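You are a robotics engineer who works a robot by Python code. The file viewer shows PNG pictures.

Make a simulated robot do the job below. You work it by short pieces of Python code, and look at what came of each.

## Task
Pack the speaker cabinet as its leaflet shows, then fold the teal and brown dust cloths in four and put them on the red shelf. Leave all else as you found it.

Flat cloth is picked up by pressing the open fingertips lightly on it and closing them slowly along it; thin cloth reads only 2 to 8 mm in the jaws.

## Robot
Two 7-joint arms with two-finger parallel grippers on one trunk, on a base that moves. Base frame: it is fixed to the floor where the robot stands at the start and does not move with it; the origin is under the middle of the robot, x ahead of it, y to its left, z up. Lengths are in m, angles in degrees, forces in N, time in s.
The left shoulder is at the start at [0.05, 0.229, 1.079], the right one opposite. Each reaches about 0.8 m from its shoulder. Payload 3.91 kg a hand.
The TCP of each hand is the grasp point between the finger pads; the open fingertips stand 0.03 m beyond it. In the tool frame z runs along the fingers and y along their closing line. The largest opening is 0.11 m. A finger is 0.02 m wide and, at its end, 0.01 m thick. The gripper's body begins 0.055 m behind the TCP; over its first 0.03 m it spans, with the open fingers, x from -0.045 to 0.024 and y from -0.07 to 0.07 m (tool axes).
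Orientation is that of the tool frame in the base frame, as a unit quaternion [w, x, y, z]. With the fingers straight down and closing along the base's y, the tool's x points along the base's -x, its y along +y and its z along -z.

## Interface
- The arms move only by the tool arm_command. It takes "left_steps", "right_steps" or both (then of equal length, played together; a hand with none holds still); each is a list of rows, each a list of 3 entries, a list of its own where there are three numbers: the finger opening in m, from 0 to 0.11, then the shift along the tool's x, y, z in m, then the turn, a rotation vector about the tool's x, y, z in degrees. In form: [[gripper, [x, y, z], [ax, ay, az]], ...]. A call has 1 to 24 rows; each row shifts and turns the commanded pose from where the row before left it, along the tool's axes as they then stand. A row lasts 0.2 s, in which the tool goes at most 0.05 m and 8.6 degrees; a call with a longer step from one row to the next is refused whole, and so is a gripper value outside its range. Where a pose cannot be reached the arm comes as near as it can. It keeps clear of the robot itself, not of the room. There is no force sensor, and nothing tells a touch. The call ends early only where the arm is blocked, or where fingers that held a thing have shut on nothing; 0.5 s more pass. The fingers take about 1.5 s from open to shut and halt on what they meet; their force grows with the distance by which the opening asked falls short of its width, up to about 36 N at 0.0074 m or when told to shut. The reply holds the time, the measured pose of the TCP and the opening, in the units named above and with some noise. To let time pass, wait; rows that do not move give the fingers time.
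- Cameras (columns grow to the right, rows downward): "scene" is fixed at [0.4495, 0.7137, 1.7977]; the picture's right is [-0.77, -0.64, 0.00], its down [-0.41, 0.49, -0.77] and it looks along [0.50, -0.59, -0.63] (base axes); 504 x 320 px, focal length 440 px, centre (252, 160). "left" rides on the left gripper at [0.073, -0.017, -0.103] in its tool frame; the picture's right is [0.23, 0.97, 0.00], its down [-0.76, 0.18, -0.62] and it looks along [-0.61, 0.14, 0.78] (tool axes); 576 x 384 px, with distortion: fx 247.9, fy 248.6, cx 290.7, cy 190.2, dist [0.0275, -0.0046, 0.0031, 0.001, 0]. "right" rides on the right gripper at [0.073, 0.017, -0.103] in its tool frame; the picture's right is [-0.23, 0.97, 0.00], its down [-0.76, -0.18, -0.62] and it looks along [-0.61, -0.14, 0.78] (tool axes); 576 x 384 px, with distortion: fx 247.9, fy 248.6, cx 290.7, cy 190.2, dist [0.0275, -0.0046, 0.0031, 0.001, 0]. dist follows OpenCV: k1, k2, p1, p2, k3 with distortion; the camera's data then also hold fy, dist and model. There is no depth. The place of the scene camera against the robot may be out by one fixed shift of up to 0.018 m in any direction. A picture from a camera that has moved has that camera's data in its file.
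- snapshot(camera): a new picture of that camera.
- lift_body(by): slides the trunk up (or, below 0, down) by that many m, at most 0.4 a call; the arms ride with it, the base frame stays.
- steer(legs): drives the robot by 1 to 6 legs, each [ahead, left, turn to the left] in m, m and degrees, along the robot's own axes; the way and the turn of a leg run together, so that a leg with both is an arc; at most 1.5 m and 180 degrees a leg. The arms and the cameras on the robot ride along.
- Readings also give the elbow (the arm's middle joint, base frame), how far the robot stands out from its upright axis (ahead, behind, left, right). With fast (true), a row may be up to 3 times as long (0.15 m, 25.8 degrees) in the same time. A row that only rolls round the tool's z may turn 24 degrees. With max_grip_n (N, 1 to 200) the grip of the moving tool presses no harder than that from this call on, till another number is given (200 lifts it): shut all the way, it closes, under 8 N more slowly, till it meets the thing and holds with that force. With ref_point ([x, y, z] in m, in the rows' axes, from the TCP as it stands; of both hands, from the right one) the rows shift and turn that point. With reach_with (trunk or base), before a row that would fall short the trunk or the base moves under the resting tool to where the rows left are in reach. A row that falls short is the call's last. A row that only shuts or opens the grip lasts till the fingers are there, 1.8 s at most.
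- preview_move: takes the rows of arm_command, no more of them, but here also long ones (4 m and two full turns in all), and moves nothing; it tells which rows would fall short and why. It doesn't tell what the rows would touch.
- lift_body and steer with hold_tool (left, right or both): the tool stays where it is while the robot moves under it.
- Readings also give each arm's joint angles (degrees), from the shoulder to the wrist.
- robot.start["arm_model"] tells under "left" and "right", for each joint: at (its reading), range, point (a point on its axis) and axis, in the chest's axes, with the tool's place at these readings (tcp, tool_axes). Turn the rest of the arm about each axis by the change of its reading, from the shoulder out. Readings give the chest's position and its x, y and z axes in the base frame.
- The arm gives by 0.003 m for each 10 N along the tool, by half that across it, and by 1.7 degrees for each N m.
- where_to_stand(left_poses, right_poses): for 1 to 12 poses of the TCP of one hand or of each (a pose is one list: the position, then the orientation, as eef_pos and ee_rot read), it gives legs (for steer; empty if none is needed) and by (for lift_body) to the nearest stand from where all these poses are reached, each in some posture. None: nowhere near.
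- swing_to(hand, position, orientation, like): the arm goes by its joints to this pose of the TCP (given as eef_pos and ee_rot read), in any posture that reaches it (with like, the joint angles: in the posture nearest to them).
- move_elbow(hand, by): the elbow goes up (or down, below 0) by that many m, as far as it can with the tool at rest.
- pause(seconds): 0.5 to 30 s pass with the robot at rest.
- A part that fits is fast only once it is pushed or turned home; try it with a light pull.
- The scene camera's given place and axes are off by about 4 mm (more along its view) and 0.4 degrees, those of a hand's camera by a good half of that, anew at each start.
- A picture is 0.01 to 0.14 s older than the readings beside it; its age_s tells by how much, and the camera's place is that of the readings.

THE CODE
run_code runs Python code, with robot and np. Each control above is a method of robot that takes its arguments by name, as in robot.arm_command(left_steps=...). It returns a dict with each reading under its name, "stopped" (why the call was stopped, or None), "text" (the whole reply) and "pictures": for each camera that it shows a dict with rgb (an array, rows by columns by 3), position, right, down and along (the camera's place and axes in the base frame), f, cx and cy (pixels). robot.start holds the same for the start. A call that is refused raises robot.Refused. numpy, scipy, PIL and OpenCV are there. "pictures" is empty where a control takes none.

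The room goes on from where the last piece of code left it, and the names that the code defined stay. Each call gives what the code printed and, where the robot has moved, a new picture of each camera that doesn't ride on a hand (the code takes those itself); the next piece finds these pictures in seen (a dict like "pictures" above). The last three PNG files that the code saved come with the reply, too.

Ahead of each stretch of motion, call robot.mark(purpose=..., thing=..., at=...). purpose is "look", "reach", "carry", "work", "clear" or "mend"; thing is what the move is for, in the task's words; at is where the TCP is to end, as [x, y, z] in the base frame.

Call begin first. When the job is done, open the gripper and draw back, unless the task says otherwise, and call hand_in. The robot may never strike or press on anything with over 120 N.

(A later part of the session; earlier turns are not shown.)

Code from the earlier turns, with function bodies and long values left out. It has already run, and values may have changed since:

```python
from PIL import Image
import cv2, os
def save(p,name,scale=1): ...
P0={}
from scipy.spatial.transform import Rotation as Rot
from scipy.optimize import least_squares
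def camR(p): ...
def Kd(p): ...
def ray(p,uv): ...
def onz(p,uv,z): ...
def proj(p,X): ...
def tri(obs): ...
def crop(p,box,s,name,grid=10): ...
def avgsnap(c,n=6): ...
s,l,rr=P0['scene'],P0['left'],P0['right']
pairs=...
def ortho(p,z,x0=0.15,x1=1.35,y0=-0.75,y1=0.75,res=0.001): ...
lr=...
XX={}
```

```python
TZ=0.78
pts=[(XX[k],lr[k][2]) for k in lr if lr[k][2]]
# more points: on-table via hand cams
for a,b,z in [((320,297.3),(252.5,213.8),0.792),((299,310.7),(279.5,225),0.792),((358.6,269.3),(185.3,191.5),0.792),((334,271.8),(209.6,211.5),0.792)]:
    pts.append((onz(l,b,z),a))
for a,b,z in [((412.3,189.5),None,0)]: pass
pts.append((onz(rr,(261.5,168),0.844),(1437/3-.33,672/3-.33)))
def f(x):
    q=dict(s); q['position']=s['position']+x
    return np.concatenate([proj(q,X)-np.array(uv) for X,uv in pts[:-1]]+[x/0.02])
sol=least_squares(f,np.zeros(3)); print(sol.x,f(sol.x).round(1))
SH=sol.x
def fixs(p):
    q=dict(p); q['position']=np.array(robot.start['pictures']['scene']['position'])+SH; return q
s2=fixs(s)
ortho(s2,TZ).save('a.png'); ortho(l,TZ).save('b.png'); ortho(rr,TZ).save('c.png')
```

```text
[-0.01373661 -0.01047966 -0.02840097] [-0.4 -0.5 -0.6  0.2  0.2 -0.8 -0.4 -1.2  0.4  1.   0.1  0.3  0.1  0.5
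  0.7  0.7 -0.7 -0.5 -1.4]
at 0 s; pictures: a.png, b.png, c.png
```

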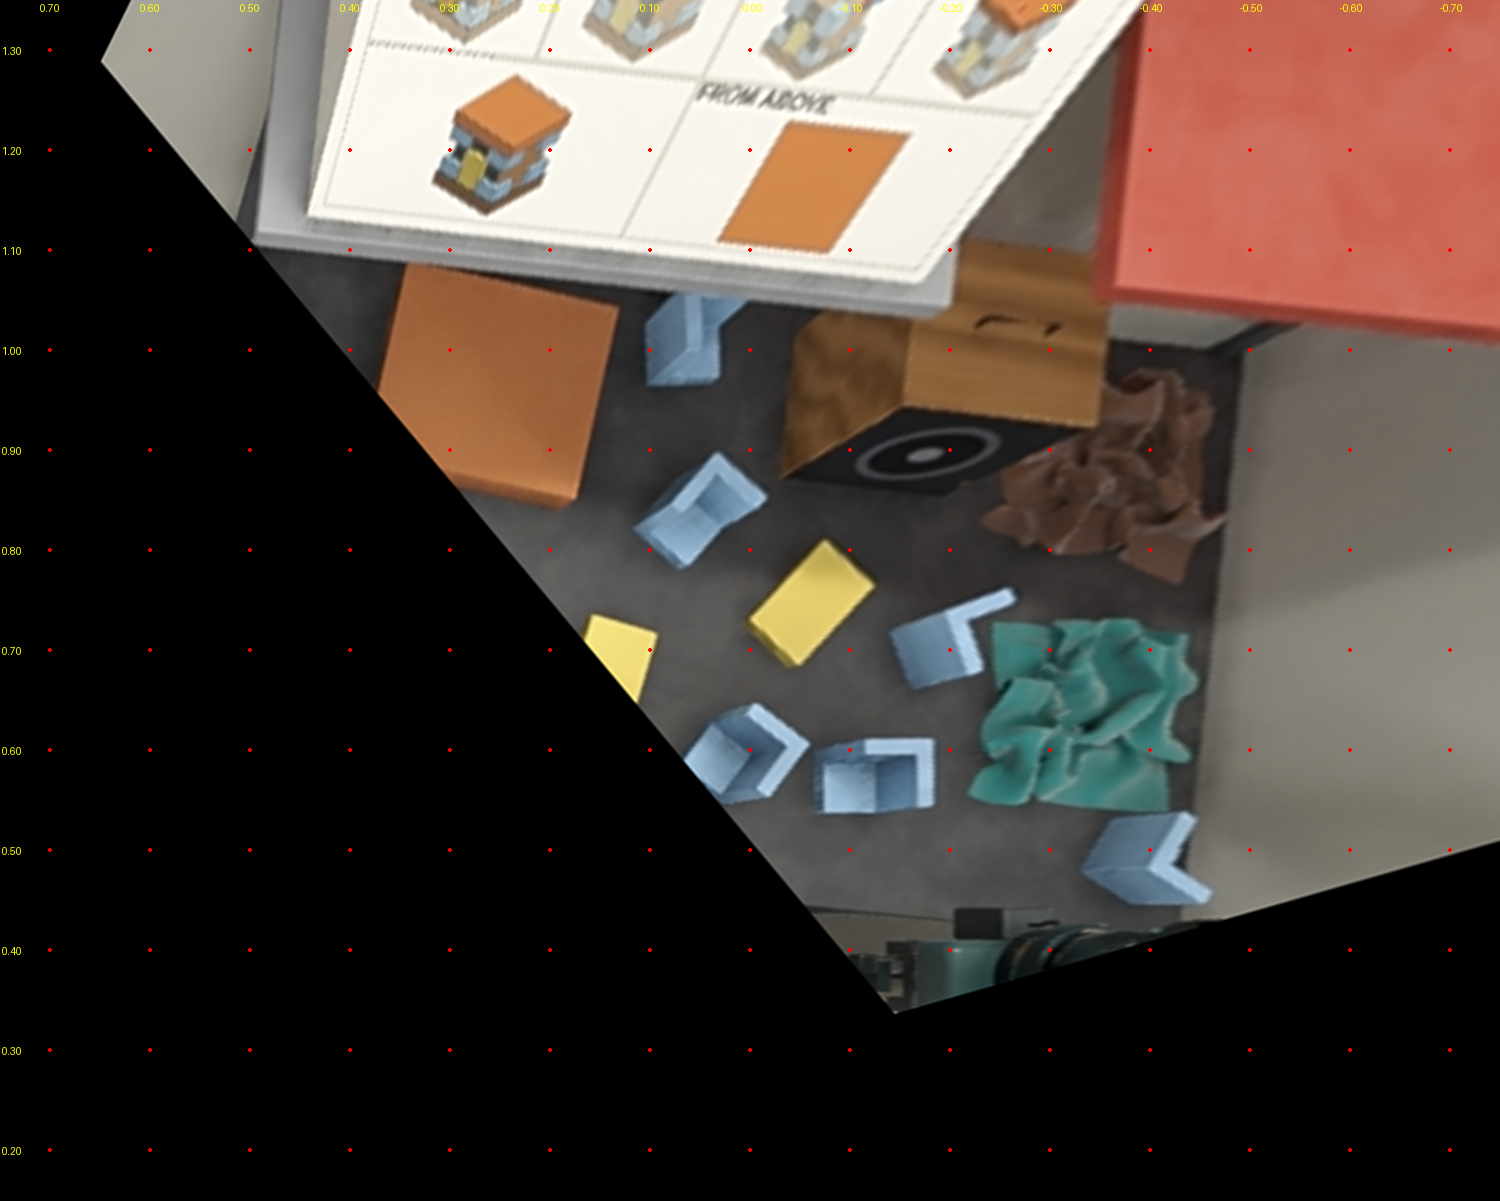

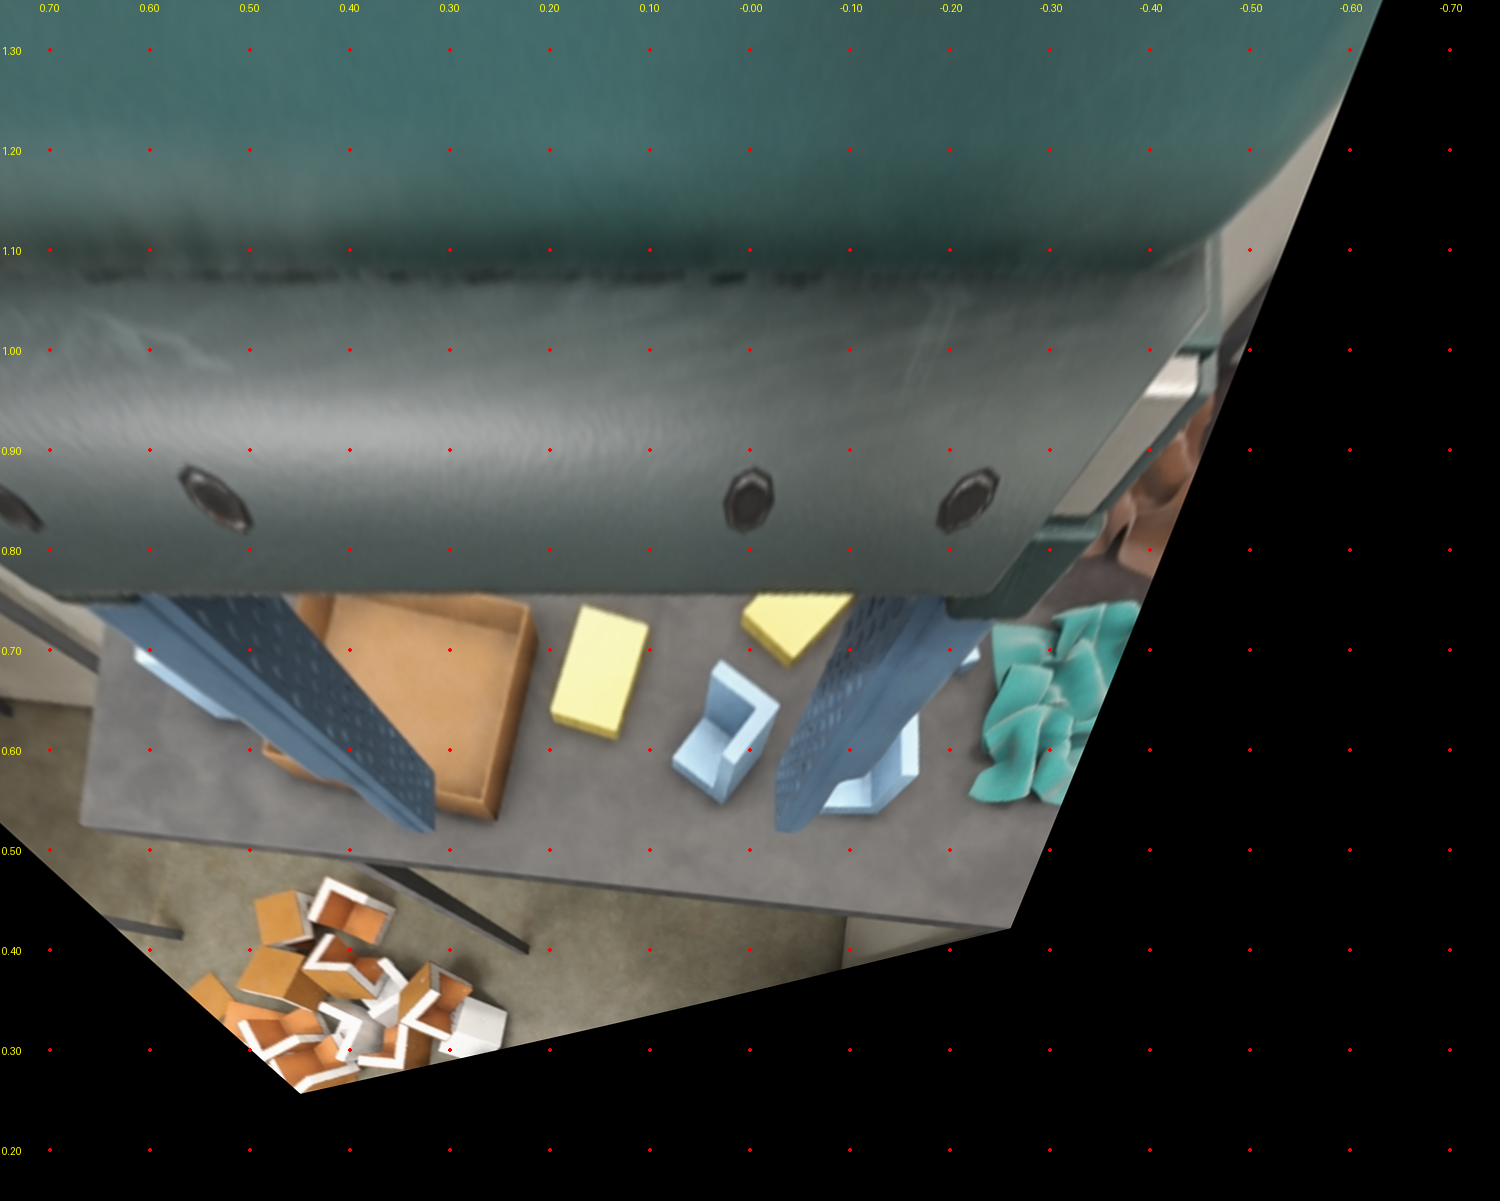

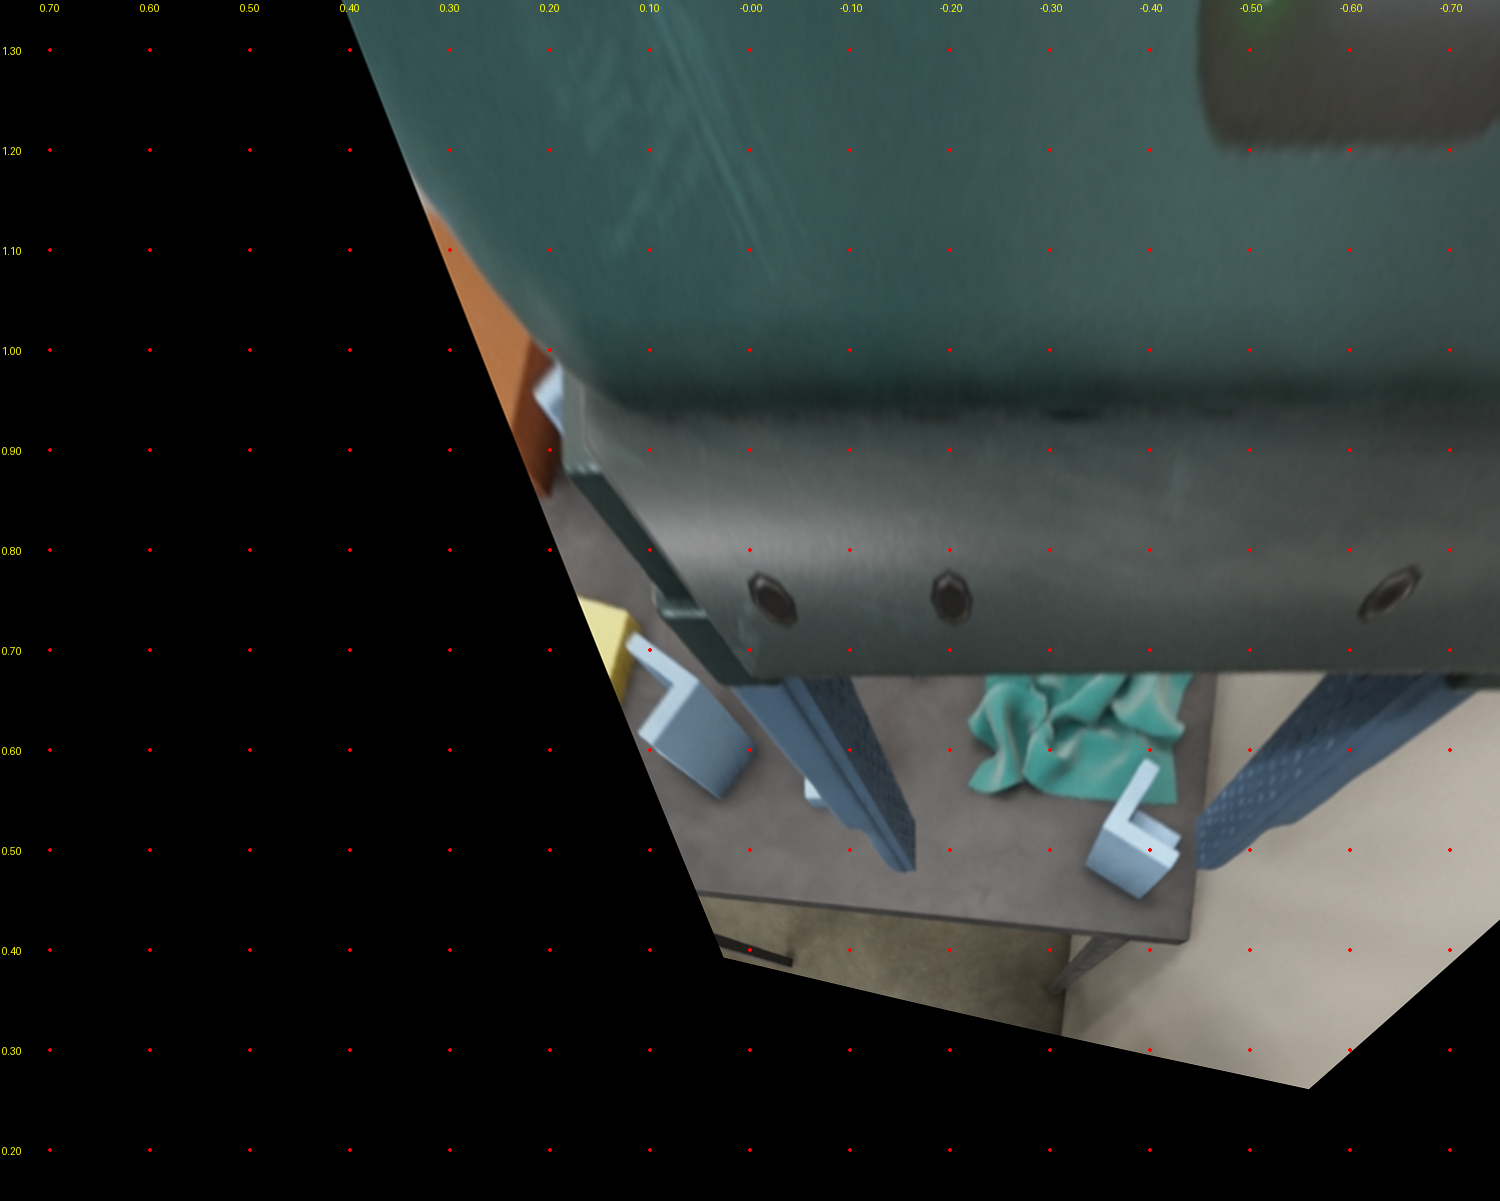

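```python
crop(P0['scene'],(230,0,504,200),5,'a.png')
g=(255*(P0['right']['rgb']/255.)**0.8).astype(np.uint8)
crop(g,(0,0,330,384),3,'b.png',20)
crop(P0['scene'],(20,170,300,320),5,'c.png')
for uv in [(368,0),(364,30),(341,150),(343,138)]:
    v=ray(s2,uv); print(uv,np.degrees(np.arctan2(v[1],v[0])))
print(onz(rr,(178,111.5),TZ),onz(l,(541.5,192),TZ))
for uv in [(243,2),(260,95)]: print(onz(rr,uv,0))
for uv in [(139,2),(140,42)]: print(onz(l,uv,0))
```

```text
(368, 0) -64.90869390645489
(364, 30) -65.03561963262727
(341, 150) -64.59931857513816
(343, 138) -64.60593156441959
[ 0.40989017 -0.43671626  0.78      ] [0.52606454 0.66735257 0.78      ]
[ 0.31131455 -0.43430208  0.        ]
[ 0.63269456 -0.47028101  0.        ]
[ 0.48729932 -0.45115548  0.        ]
[ 0.62364089 -0.4663295   0.        ]
at 0 s; pictures: a.png, b.png, c.png
```

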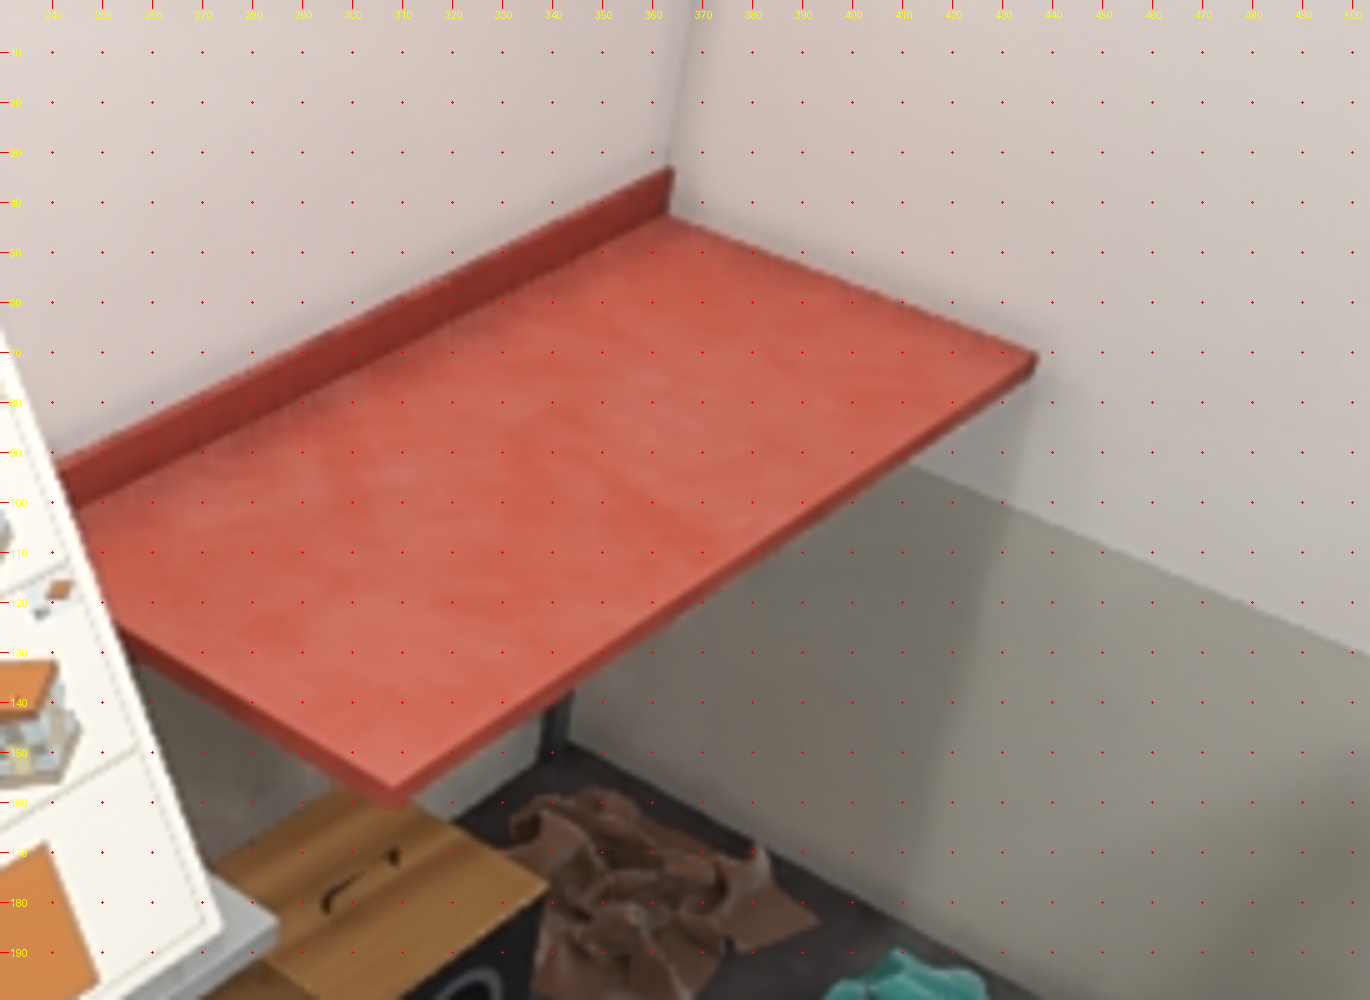

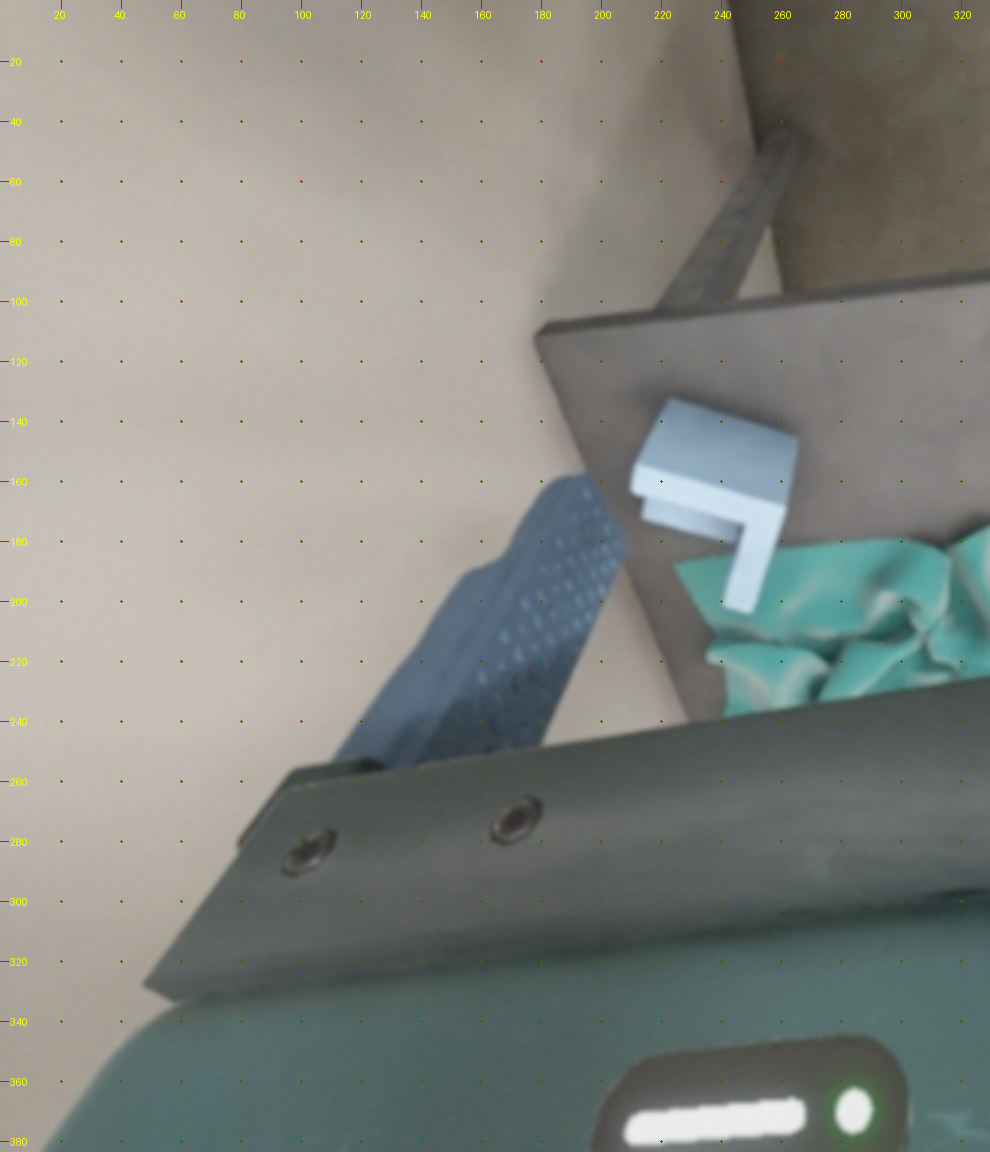

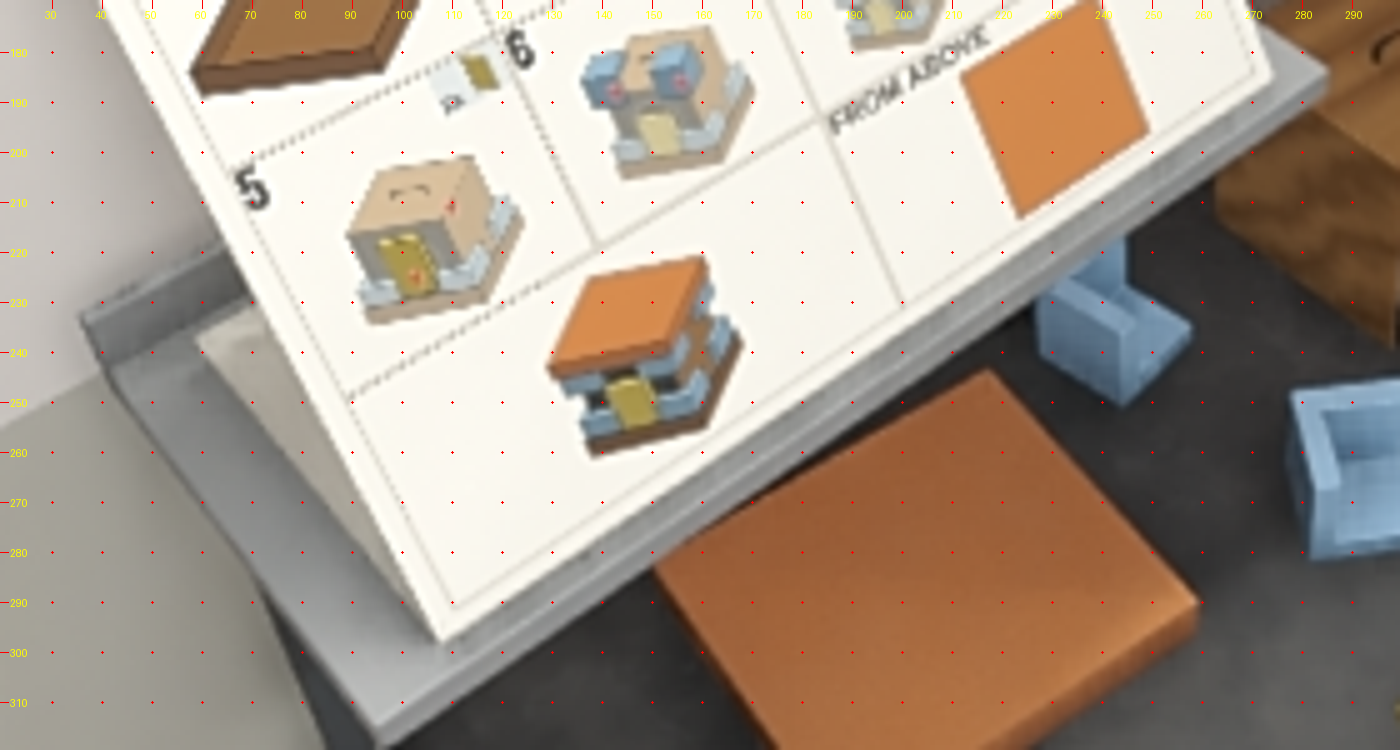

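```python
A=np.array([0.40989,-0.43672]);B=np.array([0.52606,0.66735])
ey=(B-A)/np.linalg.norm(B-A); ex=np.array([ey[1],-ey[0]]); print(ex,np.degrees(np.arctan2(ex[1],ex[0])),np.linalg.norm(B-A))
def tb(X): X=np.asarray(X); return np.r_[(X[:2]-A)@ex,(X[:2]-A)@ey,X[2:]]
def onplane(p,uv,n,pt):
    v=ray(p,uv);o=p['position'];n=np.r_[n,0][:3];pt=np.r_[pt,0][:3]
    return o+v*((pt-o)@n)/(v@n)
W0=np.array([0.6327,-0.4703]); print('wall',tb(np.r_[W0,0]))
for uv in [(0,0),(100,0),(200,0),(0,100),(0,200),(0,380)]: print(uv,onplane(rr,uv,ey,W0).round(3))
for uv in [(364,30),(368,0),(503,130),(503,0),(503,230),(412,93)]: print('wall pt',uv,onplane(s2,uv,ey,W0).round(3), tb(onplane(s2,uv,ey,W0)).round(3))
print('table back right',tb(onz(s2,(343,148),TZ)))
for z in [1.1,1.15,1.2,1.25]:
    print(z,[tb(onz(s2,uv,z)).round(3) for uv in [(363,42.5),(437,70),(308,157)]],[tb(onz(s2,uv,z)).round(3) for uv in [(285,184),(94,315),(41,243)]])
```

```text
[ 0.99450994 -0.10464212] -6.006547684483916 1.1101648678462133
wall [ 0.22510064 -0.01008033  0.        ]
(0, 0) [ 0.285 -0.434  0.917]
(100, 0) [ 0.288 -0.434  0.818]
(200, 0) [ 0.294 -0.435  0.503]
(0, 100) [ 0.332 -0.439  0.961]
(0, 200) [ 0.376 -0.443  1.001]
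(0, 380) [ 0.449 -0.451  1.067]
wall pt (364, 30) [ 1.    -0.509  1.224] [ 0.595 -0.01   1.224]
wall pt (368, 0) [ 1.004 -0.509  1.314] [ 0.598 -0.01   1.314]
wall pt (503, 130) [ 0.534 -0.46   1.088] [ 0.126 -0.01   1.088]
wall pt (503, 0) [ 0.647 -0.472  1.405] [ 0.239 -0.01   1.405]
wall pt (503, 230) [ 0.425 -0.448  0.78 ] [ 0.016 -0.01   0.78 ]
wall pt (412, 93) [ 0.803 -0.488  1.087] [ 0.396 -0.01   1.087]
table back right [0.58849971 0.00790296 0.78      ]
1.1 [array([ 0.689, -0.176,  1.1  ]), array([ 0.405, -0.173,  1.1  ]), array([0.405, 0.463, 1.1  ])] [array([0.379, 0.574, 1.1  ]), array([0.382, 1.044, 1.1  ]), array([0.595, 1.041, 1.1  ])]
1.15 [array([ 0.631, -0.078,  1.15 ]), array([ 0.368, -0.075,  1.15 ]), array([0.368, 0.513, 1.15 ])] [array([0.344, 0.616, 1.15 ]), array([0.347, 1.051, 1.15 ]), array([0.544, 1.048, 1.15 ])]
1.2 [array([0.572, 0.02 , 1.2  ]), array([0.33 , 0.023, 1.2  ]), array([0.331, 0.563, 1.2  ])] [array([0.308, 0.658, 1.2  ]), array([0.311, 1.058, 1.2  ]), array([0.492, 1.055, 1.2  ])]
1.25 [array([0.514, 0.118, 1.25 ]), array([0.293, 0.12 , 1.25 ]), array([0.294, 0.614, 1.25 ])] [array([0.273, 0.7  , 1.25 ]), array([0.276, 1.065, 1.25 ]), array([0.441, 1.062, 1.25 ])]
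at 0 s; pictures: none, as the robot has not moved
```

```python
import time
for uv in [(394,33),(426,121),(450,145),(425,83),(408,58),(510,118),(545,95)]:
    print(uv,[onz(l,uv,z).round(2) for z in (0,0.15)])
AM=robot.start['arm_model']
def q2R(q): return Rot.from_quat([q[1],q[2],q[3],q[0]]).as_matrix()
def R2q(R): x,y,z,w=Rot.from_matrix(R).as_quat(); return [w,x,y,z]
def rv(ax,a):
    x,y,z=ax;c=np.cos(a);s_=np.sin(a);C=1-c
    return np.array([[c+x*x*C,x*y*C-z*s_,x*z*C+y*s_],[y*x*C+z*s_,c+y*y*C,y*z*C-x*s_],[z*x*C-y*s_,z*y*C+x*s_,c+z*z*C]])
_AM={h:dict(at=np.array(m['at']),P=np.array(m['point']),A=np.array(m['axis'])/np.linalg.norm(m['axis'],axis=1)[:,None],tcp=np.array(m['tcp']),T=Rot.from_matrix(np.array(m['tool_axes']).T).as_matrix(),rng=np.array(m['range'])) for h,m in AM.items()}
def fk(h,q):
    m=_AM[h];R=np.eye(3);t=np.zeros(3);P=[];Ax=[]
    d=np.radians(np.array(q)-m['at'])
    for i in range(7):
        P.append(R@m['P'][i]+t);Ax.append(R@m['A'][i])
        Ri=rv(m['A'][i],d[i]); t=R@(m['P'][i]-Ri@m['P'][i])+t; R=R@Ri
    return R@m['tcp']+t,R@m['T'],np.array(P),np.array(Ax)
for h in AM:
    p_,R_,P_,A_=fk(h,AM[h]['at']); print(h,np.linalg.norm(P_[3]-P_[1]),np.linalg.norm(P_[5]-P_[3]),np.linalg.norm(p_-P_[5]))
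    p_,R_,P_,A_=fk(h,[0]*7); print(P_.round(3),A_.round(2),p_.round(3),R_.round(2))
print(robot.preview_move(left_steps=[[0.11,[-0.1,0.2,0],[0,0,-60]]])['text'])
print(robot.preview_move(left_steps=[[0.11,[-0.5,0.2,0.2],[0,0,0]]]))
print(robot.where_to_stand(left_poses=[[0.99,0.06,0.85,0,0,1,0]]))
```

```text
(394, 33) [array([0.36, 0.53, 0.  ]), array([0.35, 0.48, 0.15])]
(426, 121) [array([0.66, 0.86, 0.  ]), array([0.62, 0.77, 0.15])]
(450, 145) [array([0.75, 1.06, 0.  ]), array([0.7 , 0.94, 0.15])]
(425, 83) [array([0.5 , 0.76, 0.  ]), array([0.48, 0.68, 0.15])]
(408, 58) [array([0.43, 0.63, 0.  ]), array([0.41, 0.57, 0.15])]
(510, 118) [array([0.56, 1.25, 0.  ]), array([0.53, 1.1 , 0.15])]
(545, 95) [array([0.43, 1.32, 0.  ]), array([0.42, 1.16, 0.15])]
left 0.3106301498567066 0.3006675905381223 0.19000447363154374
[[ 0.05   0.165  0.   ]
 [ 0.05   0.229  0.   ]
 [ 0.05   0.229 -0.093]
 [ 0.07   0.229 -0.31 ]
 [ 0.05   0.229 -0.406]
 [ 0.05   0.229 -0.61 ]
 [ 0.05   0.229 -0.665]] [[ 0. -1.  0.]
 [ 1.  0. -0.]
 [ 0.  0.  1.]
 [ 0. -1.  0.]
 [ 0.  0.  1.]
 [-0. -1.  0.]
 [-0.  0.  1.]] [ 0.05   0.229 -0.8  ] [[-1. -0.  0.]
 [-0.  1. -0.]
 [-0. -0. -1.]]
right 0.31065733533911605 0.3006186288306166 0.19000192104292
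[[ 0.05  -0.165  0.   ]
 [ 0.05  -0.229  0.   ]
 [ 0.05  -0.229 -0.093]
 [ 0.07  -0.229 -0.31 ]
 [ 0.05  -0.229 -0.406]
 [ 0.05  -0.229 -0.61 ]
 [ 0.05  -0.229 -0.665]] [[ 0. -1.  0.]
 [-1.  0.  0.]
 [-0. -0. -1.]
 [-0. -1.  0.]
 [-0. -0. -1.]
 [-0. -1.  0.]
 [-0. -0. -1.]] [ 0.05  -0.229 -0.8  ] [[-1.  0. -0.]
 [ 0.  1. -0.]
 [ 0. -0. -1.]]
every row is in reach
{'stopped': None, 'text': 'left hand would fall short: row 1 (row 1: joint 7 at its end (1 is at the shoulder); short by 0.285 m and 0.0 degrees; no clear posture reaches the last pose from here; it does with the base 0.3 m ahead and 0.0 to the left; with reach_with the robot looks for a place from which the rows are in reach)', 'left hand would fall short': 'row 1 (row 1: joint 7 at its end (1 is at the shoulder); short by 0.285 m and 0.0 degrees; no clear posture reaches the last pose from here; it does with the base 0.3 m ahead and 0.0 to the left; with reach_with the robot looks for a place from which the rows are in reach)', 'pictures': {}}
{'stopped': None, 'text': 'legs: [[0.3, 0.075, 0.0], [0.0, 0.0, -90.0]]\nby: -0.2', 'legs': [[0.3, 0.075, 0.0], [0.0, 0.0, -90.0]], 'by': -0.2, 'pictures': {}}
at 0 s; pictures: scene
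```

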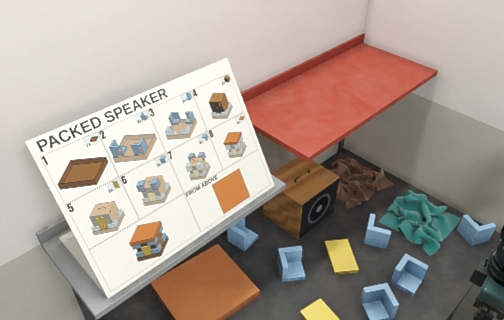

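```python
from scipy.spatial.transform import Slerp
def Rz(d): return rv([0,0,1],np.radians(d))
def Ry(d): return rv([0,1,0],np.radians(d))
def Rx(d): return rv([1,0,0],np.radians(d))
R0=np.array([[-1,0,0],[0,1,0],[0,0,-1.]])
def ori(psi,tilt=0,roll=0):
    # psi: heading of the tool's -x; tilt>0: fingers lean toward that heading (camera goes under); roll about heading axis
    return Rz(psi)@Rx(roll)@Ry(-tilt)@R0
ST=dict(robot.start); LOG=[]
CMD={h:[np.array(ST[h+'_eef_pos']),q2R(ST[h+'_ee_rot']),0.11] for h in ('left','right')}
def meas(h): return np.array(ST[h+'_eef_pos']),q2R(ST[h+'_ee_rot'])
def upd(r,sync=()):
    ST.update({k:v for k,v in r.items() if k not in('pictures',)})
    for h in sync: CMD[h][0],CMD[h][1]=meas(h)
def W(p=None,R=None,g=None,v=0.045,b=1.5,w=8.0,n=0): return dict(p=p,R=R,g=g,v=v,b=b,w=w,n=n)
def traj(h,wps,start=None):
    p,R,g=start or CMD[h]; Ps=[np.array(p,float)];Rs=[R];Gs=[g];T=[0];Bs=[0]
    for w in wps:
        p2=Ps[-1] if w['p'] is None else np.array(w['p'],float); R2=Rs[-1] if w['R'] is None else w['R']; g2=Gs[-1] if w['g'] is None else w['g']
        n=max(np.linalg.norm(p2-Ps[-1])/w['v'],np.degrees(Rot.from_matrix(Rs[-1].T@R2).magnitude())/w['w'],w['n'],0.3)
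        Ps.append(p2);Rs.append(R2);Gs.append(g2);T.append(T[-1]+n);Bs.append(w['b'])
    T=np.array(T);Ps=np.array(Ps);sl=Slerp(T,Rot.from_matrix(np.array(Rs)))
    def f(t):
        t=min(max(t,0),T[-1]); x=np.array([np.interp(t,T,Ps[:,k]) for k in range(3)])
        for i in range(1,len(T)-1):
            b=min(Bs[i],(T[i]-T[i-1])/2,(T[i+1]-T[i])/2)
            if b>0 and abs(t-T[i])<b:
                dv=(Ps[i+1]-Ps[i])/(T[i+1]-T[i])-(Ps[i]-Ps[i-1])/(T[i]-T[i-1]); x=x+dv*(b-abs(t-T[i]))**2/(4*b)
        i=min(np.searchsorted(T,t-1e-9),len(T)-1)
        return x,sl(t).as_matrix(),Gs[max(i,1)]
    return f,T[-1]
def sample(h,wps,N=None,start=None):
    f,T=traj(h,wps,start); N=N or int(np.ceil(T-1e-6)); return [f(T*(i+1)/N) for i in range(N)]
def rows(h,ps,start=None):
    p,R,_=start or CMD[h]; out=[]
    for p2,R2,g in ps:
        out.append([float(g),(R.T@(p2-p)).tolist(),np.degrees(Rot.from_matrix(R.T@R2).as_rotvec()).tolist()]); p,R=p2,R2
    return out
def plan(left=None,right=None):
    d={h:w for h,w in(('left',left),('right',right)) if w}
    N=max(int(np.ceil(traj(h,w)[1]-1e-6)) for h,w in d.items())
    return {h:sample(h,w,N) for h,w in d.items()}
def preview(pl):
    N=len(next(iter(pl.values()))); idx=np.unique(np.linspace(0,N-1,min(N,24)).round().astype(int))
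    return robot.preview_move(**{h+'_steps':rows(h,[ps[i] for i in idx]) for h,ps in pl.items()})['text']
def status(hs=('left','right')):
    for h in hs:
        p,R=meas(h); print(' ',h,'p',p.round(4),'err mm',((p-CMD[h][0])*1e3).round(1),'deg',np.degrees(Rot.from_matrix(R@CMD[h][1].T).as_rotvec()).round(1),'open',ST[h+'_opening'],'q',ST[h+'_joint angles'],'elb',ST[h+'_elbow'])
    print('  t',ST['time'],'base',ST['robot x, y, heading'],'chest',ST['chest position'],'out',ST['stands out'])
def run(pl,quiet=False,**kw):
    N=len(next(iter(pl.values()))); k=int(np.ceil(N/24)); cuts=np.linspace(0,N,k+1).round().astype(int)
    for a,b in zip(cuts[:-1],cuts[1:]):
        r=robot.arm_command(**{h+'_steps':rows(h,ps[a:b]) for h,ps in pl.items()},**kw); q0={h:ST[h+'_joint angles'] for h in pl}
        upd(r); LOG.append((q0,{h:ps[a:b] for h,ps in pl.items()},dict(ST)))
        for h,ps in pl.items(): CMD[h]=list(ps[b-1])
        if r['stopped']:
            print('STOPPED',r['stopped'],'|',r['text'][:400]); status(pl.keys()); upd(r,pl.keys()); return False
    if not quiet: status(pl.keys())
    return True
def move(left=None,right=None,check=True,quiet=False,**kw):
    pl=plan(left,right)
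    if check:
        t=preview(pl)
        if 'every row is in reach' not in t: print('NOT RUN:',t); return False
    return run(pl,quiet,**kw)
robot.mark(purpose='look',thing='room for the base at the table',at=[0.42,0.16,1.10])
move(left=[W([0.42,0.16,1.10],ori(80))])
L1=avgsnap('left',3); save(L1,'a.png',2)
```

```text
left p [0.4201 0.1602 1.1001] err mm [0.1 0.2 0.1] deg [0.1 0.1 0. ] open 0.1099 q [144.5, 32.3, -124.1, 97.6, -46.6, 86.9, -49.8] elb [0.217, 0.3809, 1.2932]
  t 2.5 base [0.0013, 0.0021, 0.1] chest [0.0, -0.0001, 1.0795] out [0.49, 0.3, 0.45, 0.48]
at 2 s; pictures: scene, a.png
```

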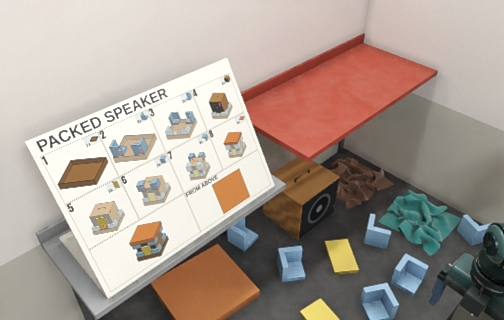

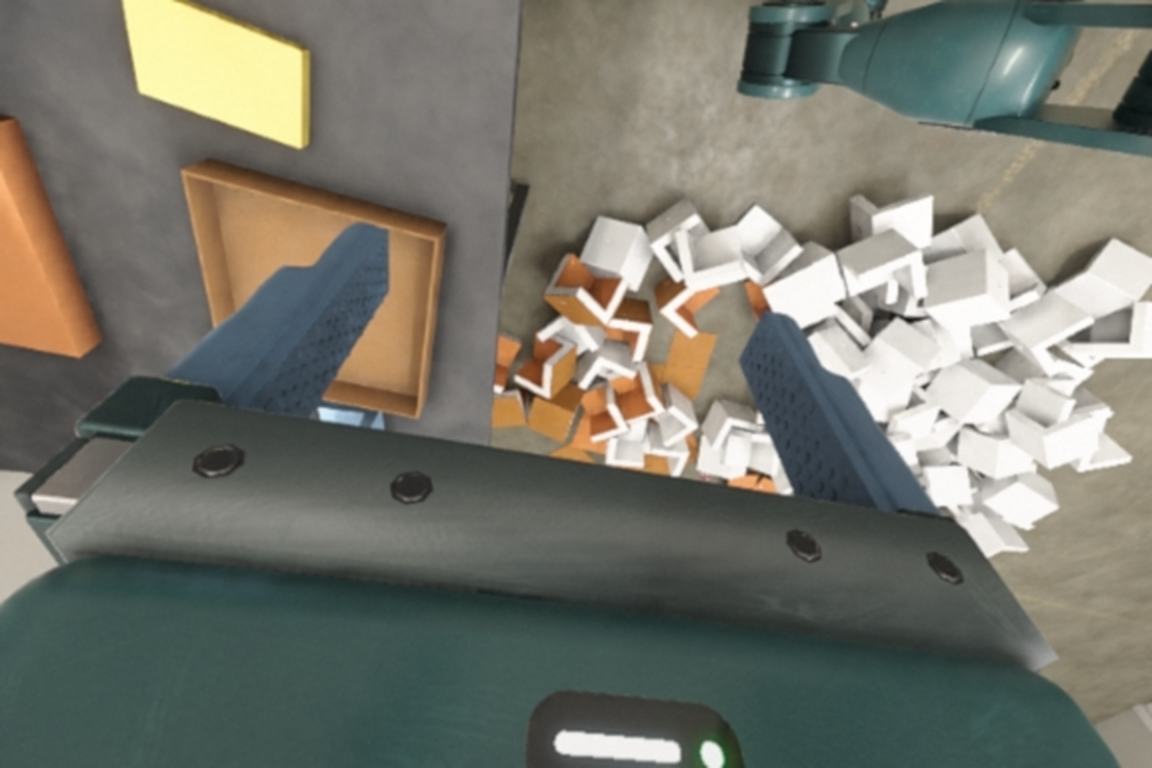

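```python
ortho(L1,0.0,-0.8,1.2,-0.2,1.4,0.002).save('a.png')
crop(L1,(350,0,576,130),6,'b.png')
crop(L1,(0,0,270,230),5,'c.png')
for uv in [(370,46),(407,48),(376,3),(460,62),(490,62),(575,76)]:
    print(uv,[onz(L1,uv,z).round(2) for z in (0,0.1,0.3,0.5,0.7)])
```

```text
(370, 46) [array([0.08, 0.25, 0.  ]), array([0.11, 0.24, 0.1 ]), array([0.17, 0.21, 0.3 ]), array([0.22, 0.18, 0.5 ]), array([0.28, 0.15, 0.7 ])]
(407, 48) [array([-0.08,  0.25,  0.  ]), array([-0.04,  0.24,  0.1 ]), array([0.05, 0.21, 0.3 ]), array([0.13, 0.18, 0.5 ]), array([0.22, 0.15, 0.7 ])]
(376, 3) [array([0.09, 0.11, 0.  ]), array([0.12, 0.11, 0.1 ]), array([0.18, 0.1 , 0.3 ]), array([0.23, 0.1 , 0.5 ]), array([0.29, 0.09, 0.7 ])]
(460, 62) [array([-0.32,  0.29,  0.  ]), array([-0.26,  0.28,  0.1 ]), array([-0.14,  0.24,  0.3 ]), array([-0.01,  0.21,  0.5 ]), array([0.11, 0.17, 0.7 ])]
(490, 62) [array([-0.45,  0.29,  0.  ]), array([-0.38,  0.27,  0.1 ]), array([-0.23,  0.24,  0.3 ]), array([-0.09,  0.2 ,  0.5 ]), array([0.06, 0.17, 0.7 ])]
(575, 76) [array([-0.85,  0.32,  0.  ]), array([-0.75,  0.3 ,  0.1 ]), array([-0.53,  0.26,  0.3 ]), array([-0.32,  0.22,  0.5 ]), array([-0.11,  0.18,  0.7 ])]
at 2 s; pictures: a.png, b.png, c.png
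```

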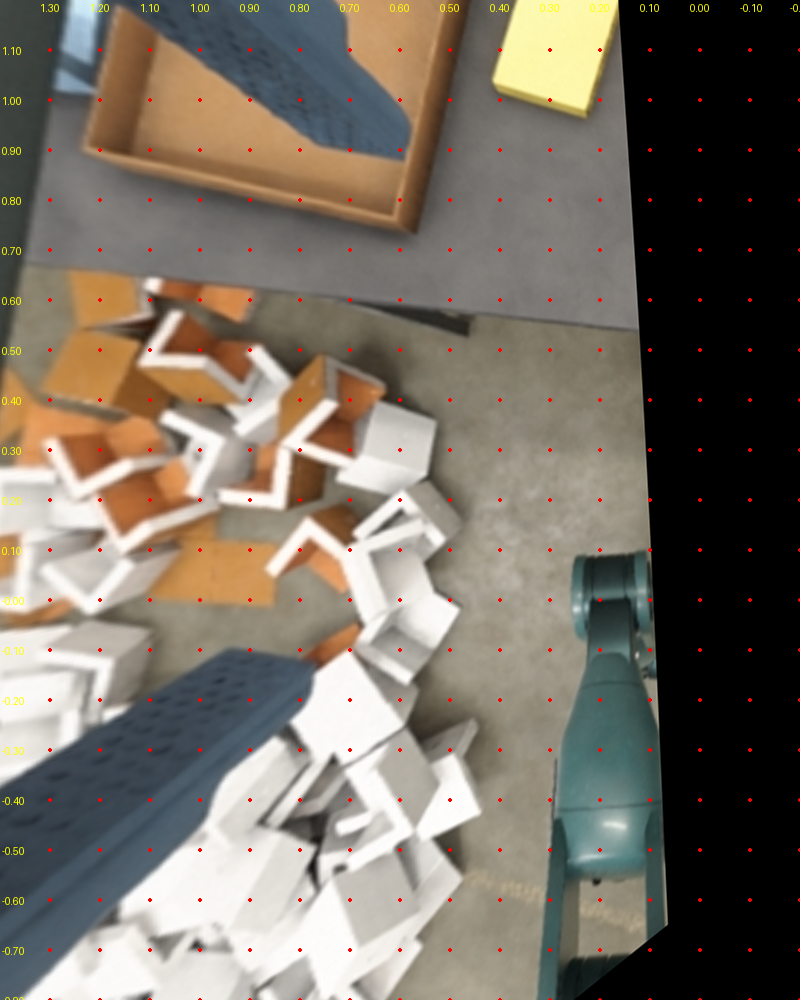

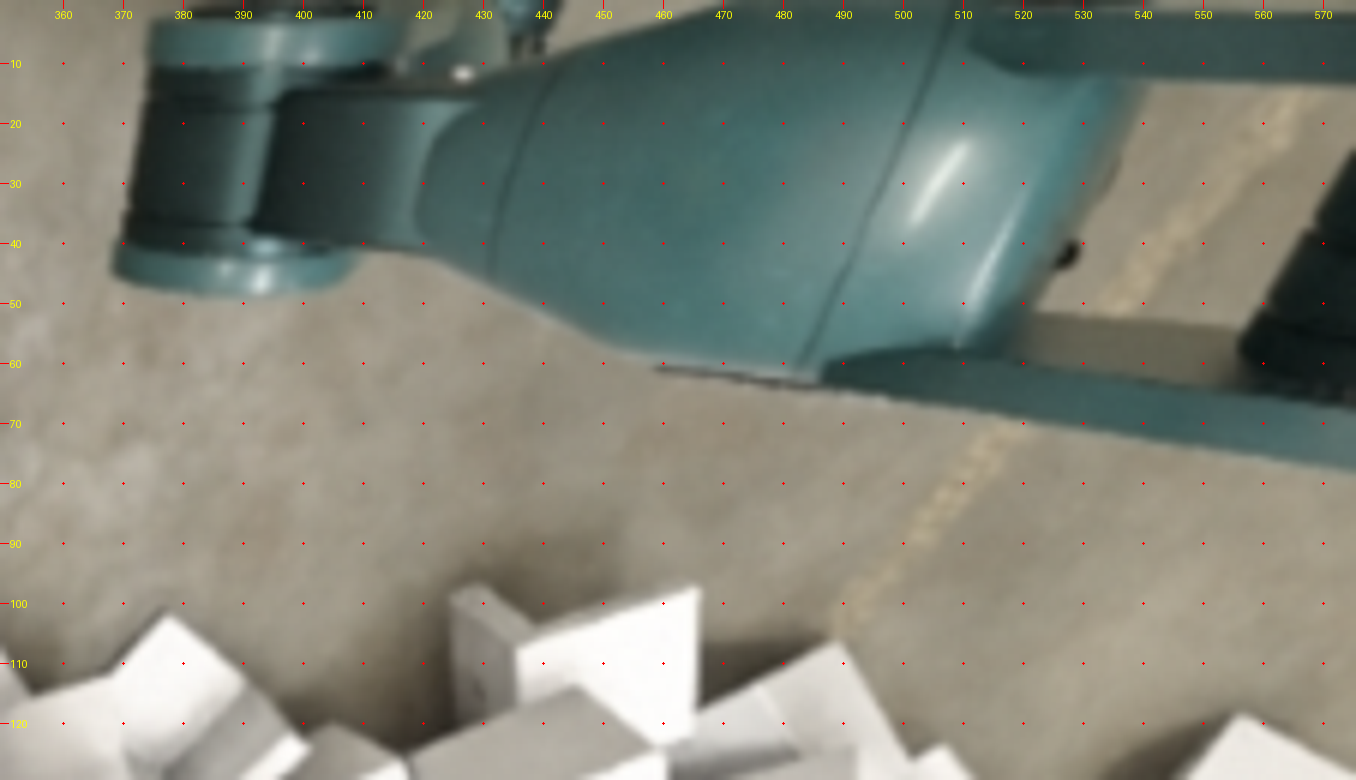

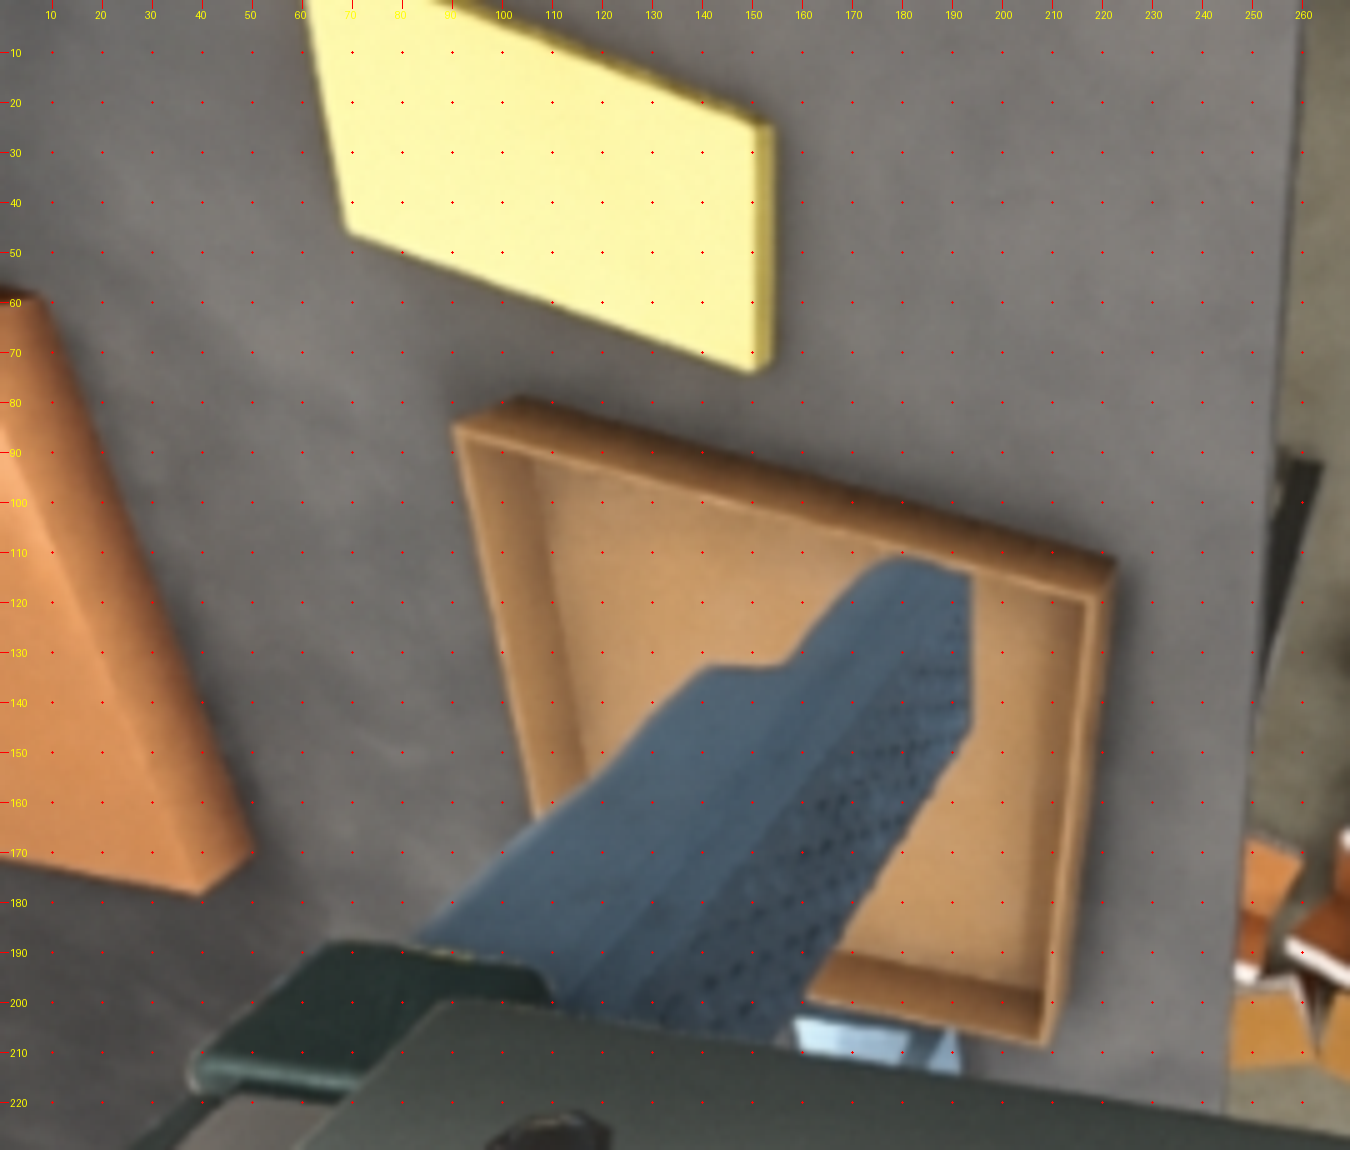

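```python
robot.mark(purpose='reach',thing='foam corners on the table',at=[0.65,0.255,1.10])
r=robot.steer(legs=[[0.02,0.09,0],[0.20,0.05,-6]]); print(r['text']); upd(r,('left','right'))
L2=avgsnap('left',4); R2=avgsnap('right',4); save(L2,'a.png',2); save(R2,'b.png',2)
```

```text
time: 5.5
left_eef_pos: [0.6598, 0.2422, 1.1003]
left_ee_rot: [0.0, -0.6, 0.8, 0.002]
left_opening: 0.1099
left_joint angles: [144.5, 32.3, -124.0, 97.6, -46.6, 87.0, -50.1]
left_elbow: [0.481, 0.4829, 1.293]
right_eef_pos: [0.585, -0.1864, 1.0091]
right_ee_rot: [-0.001, 0.05, 0.999, -0.003]
right_opening: 0.1099
right_joint angles: [-18.6, 143.5, 18.7, 114.1, -44.8, 65.2, -148.5]
right_elbow: [0.3289, -0.293, 1.313]
trunk travel left (down, up): [-0.299, 0.204]
robot x, y, heading: [0.2221, 0.1292, -6.1]
stands out: [0.49, 0.3, 0.45, 0.48]
chest position: [0.225, 0.1284, 1.0792]
chest axes: [[0.9942, -0.1077, -0.0004], [0.1077, 0.9942, 0.0], [0.0004, 0.0, 1.0]]
at 5 s; pictures: scene, a.png, b.png
```

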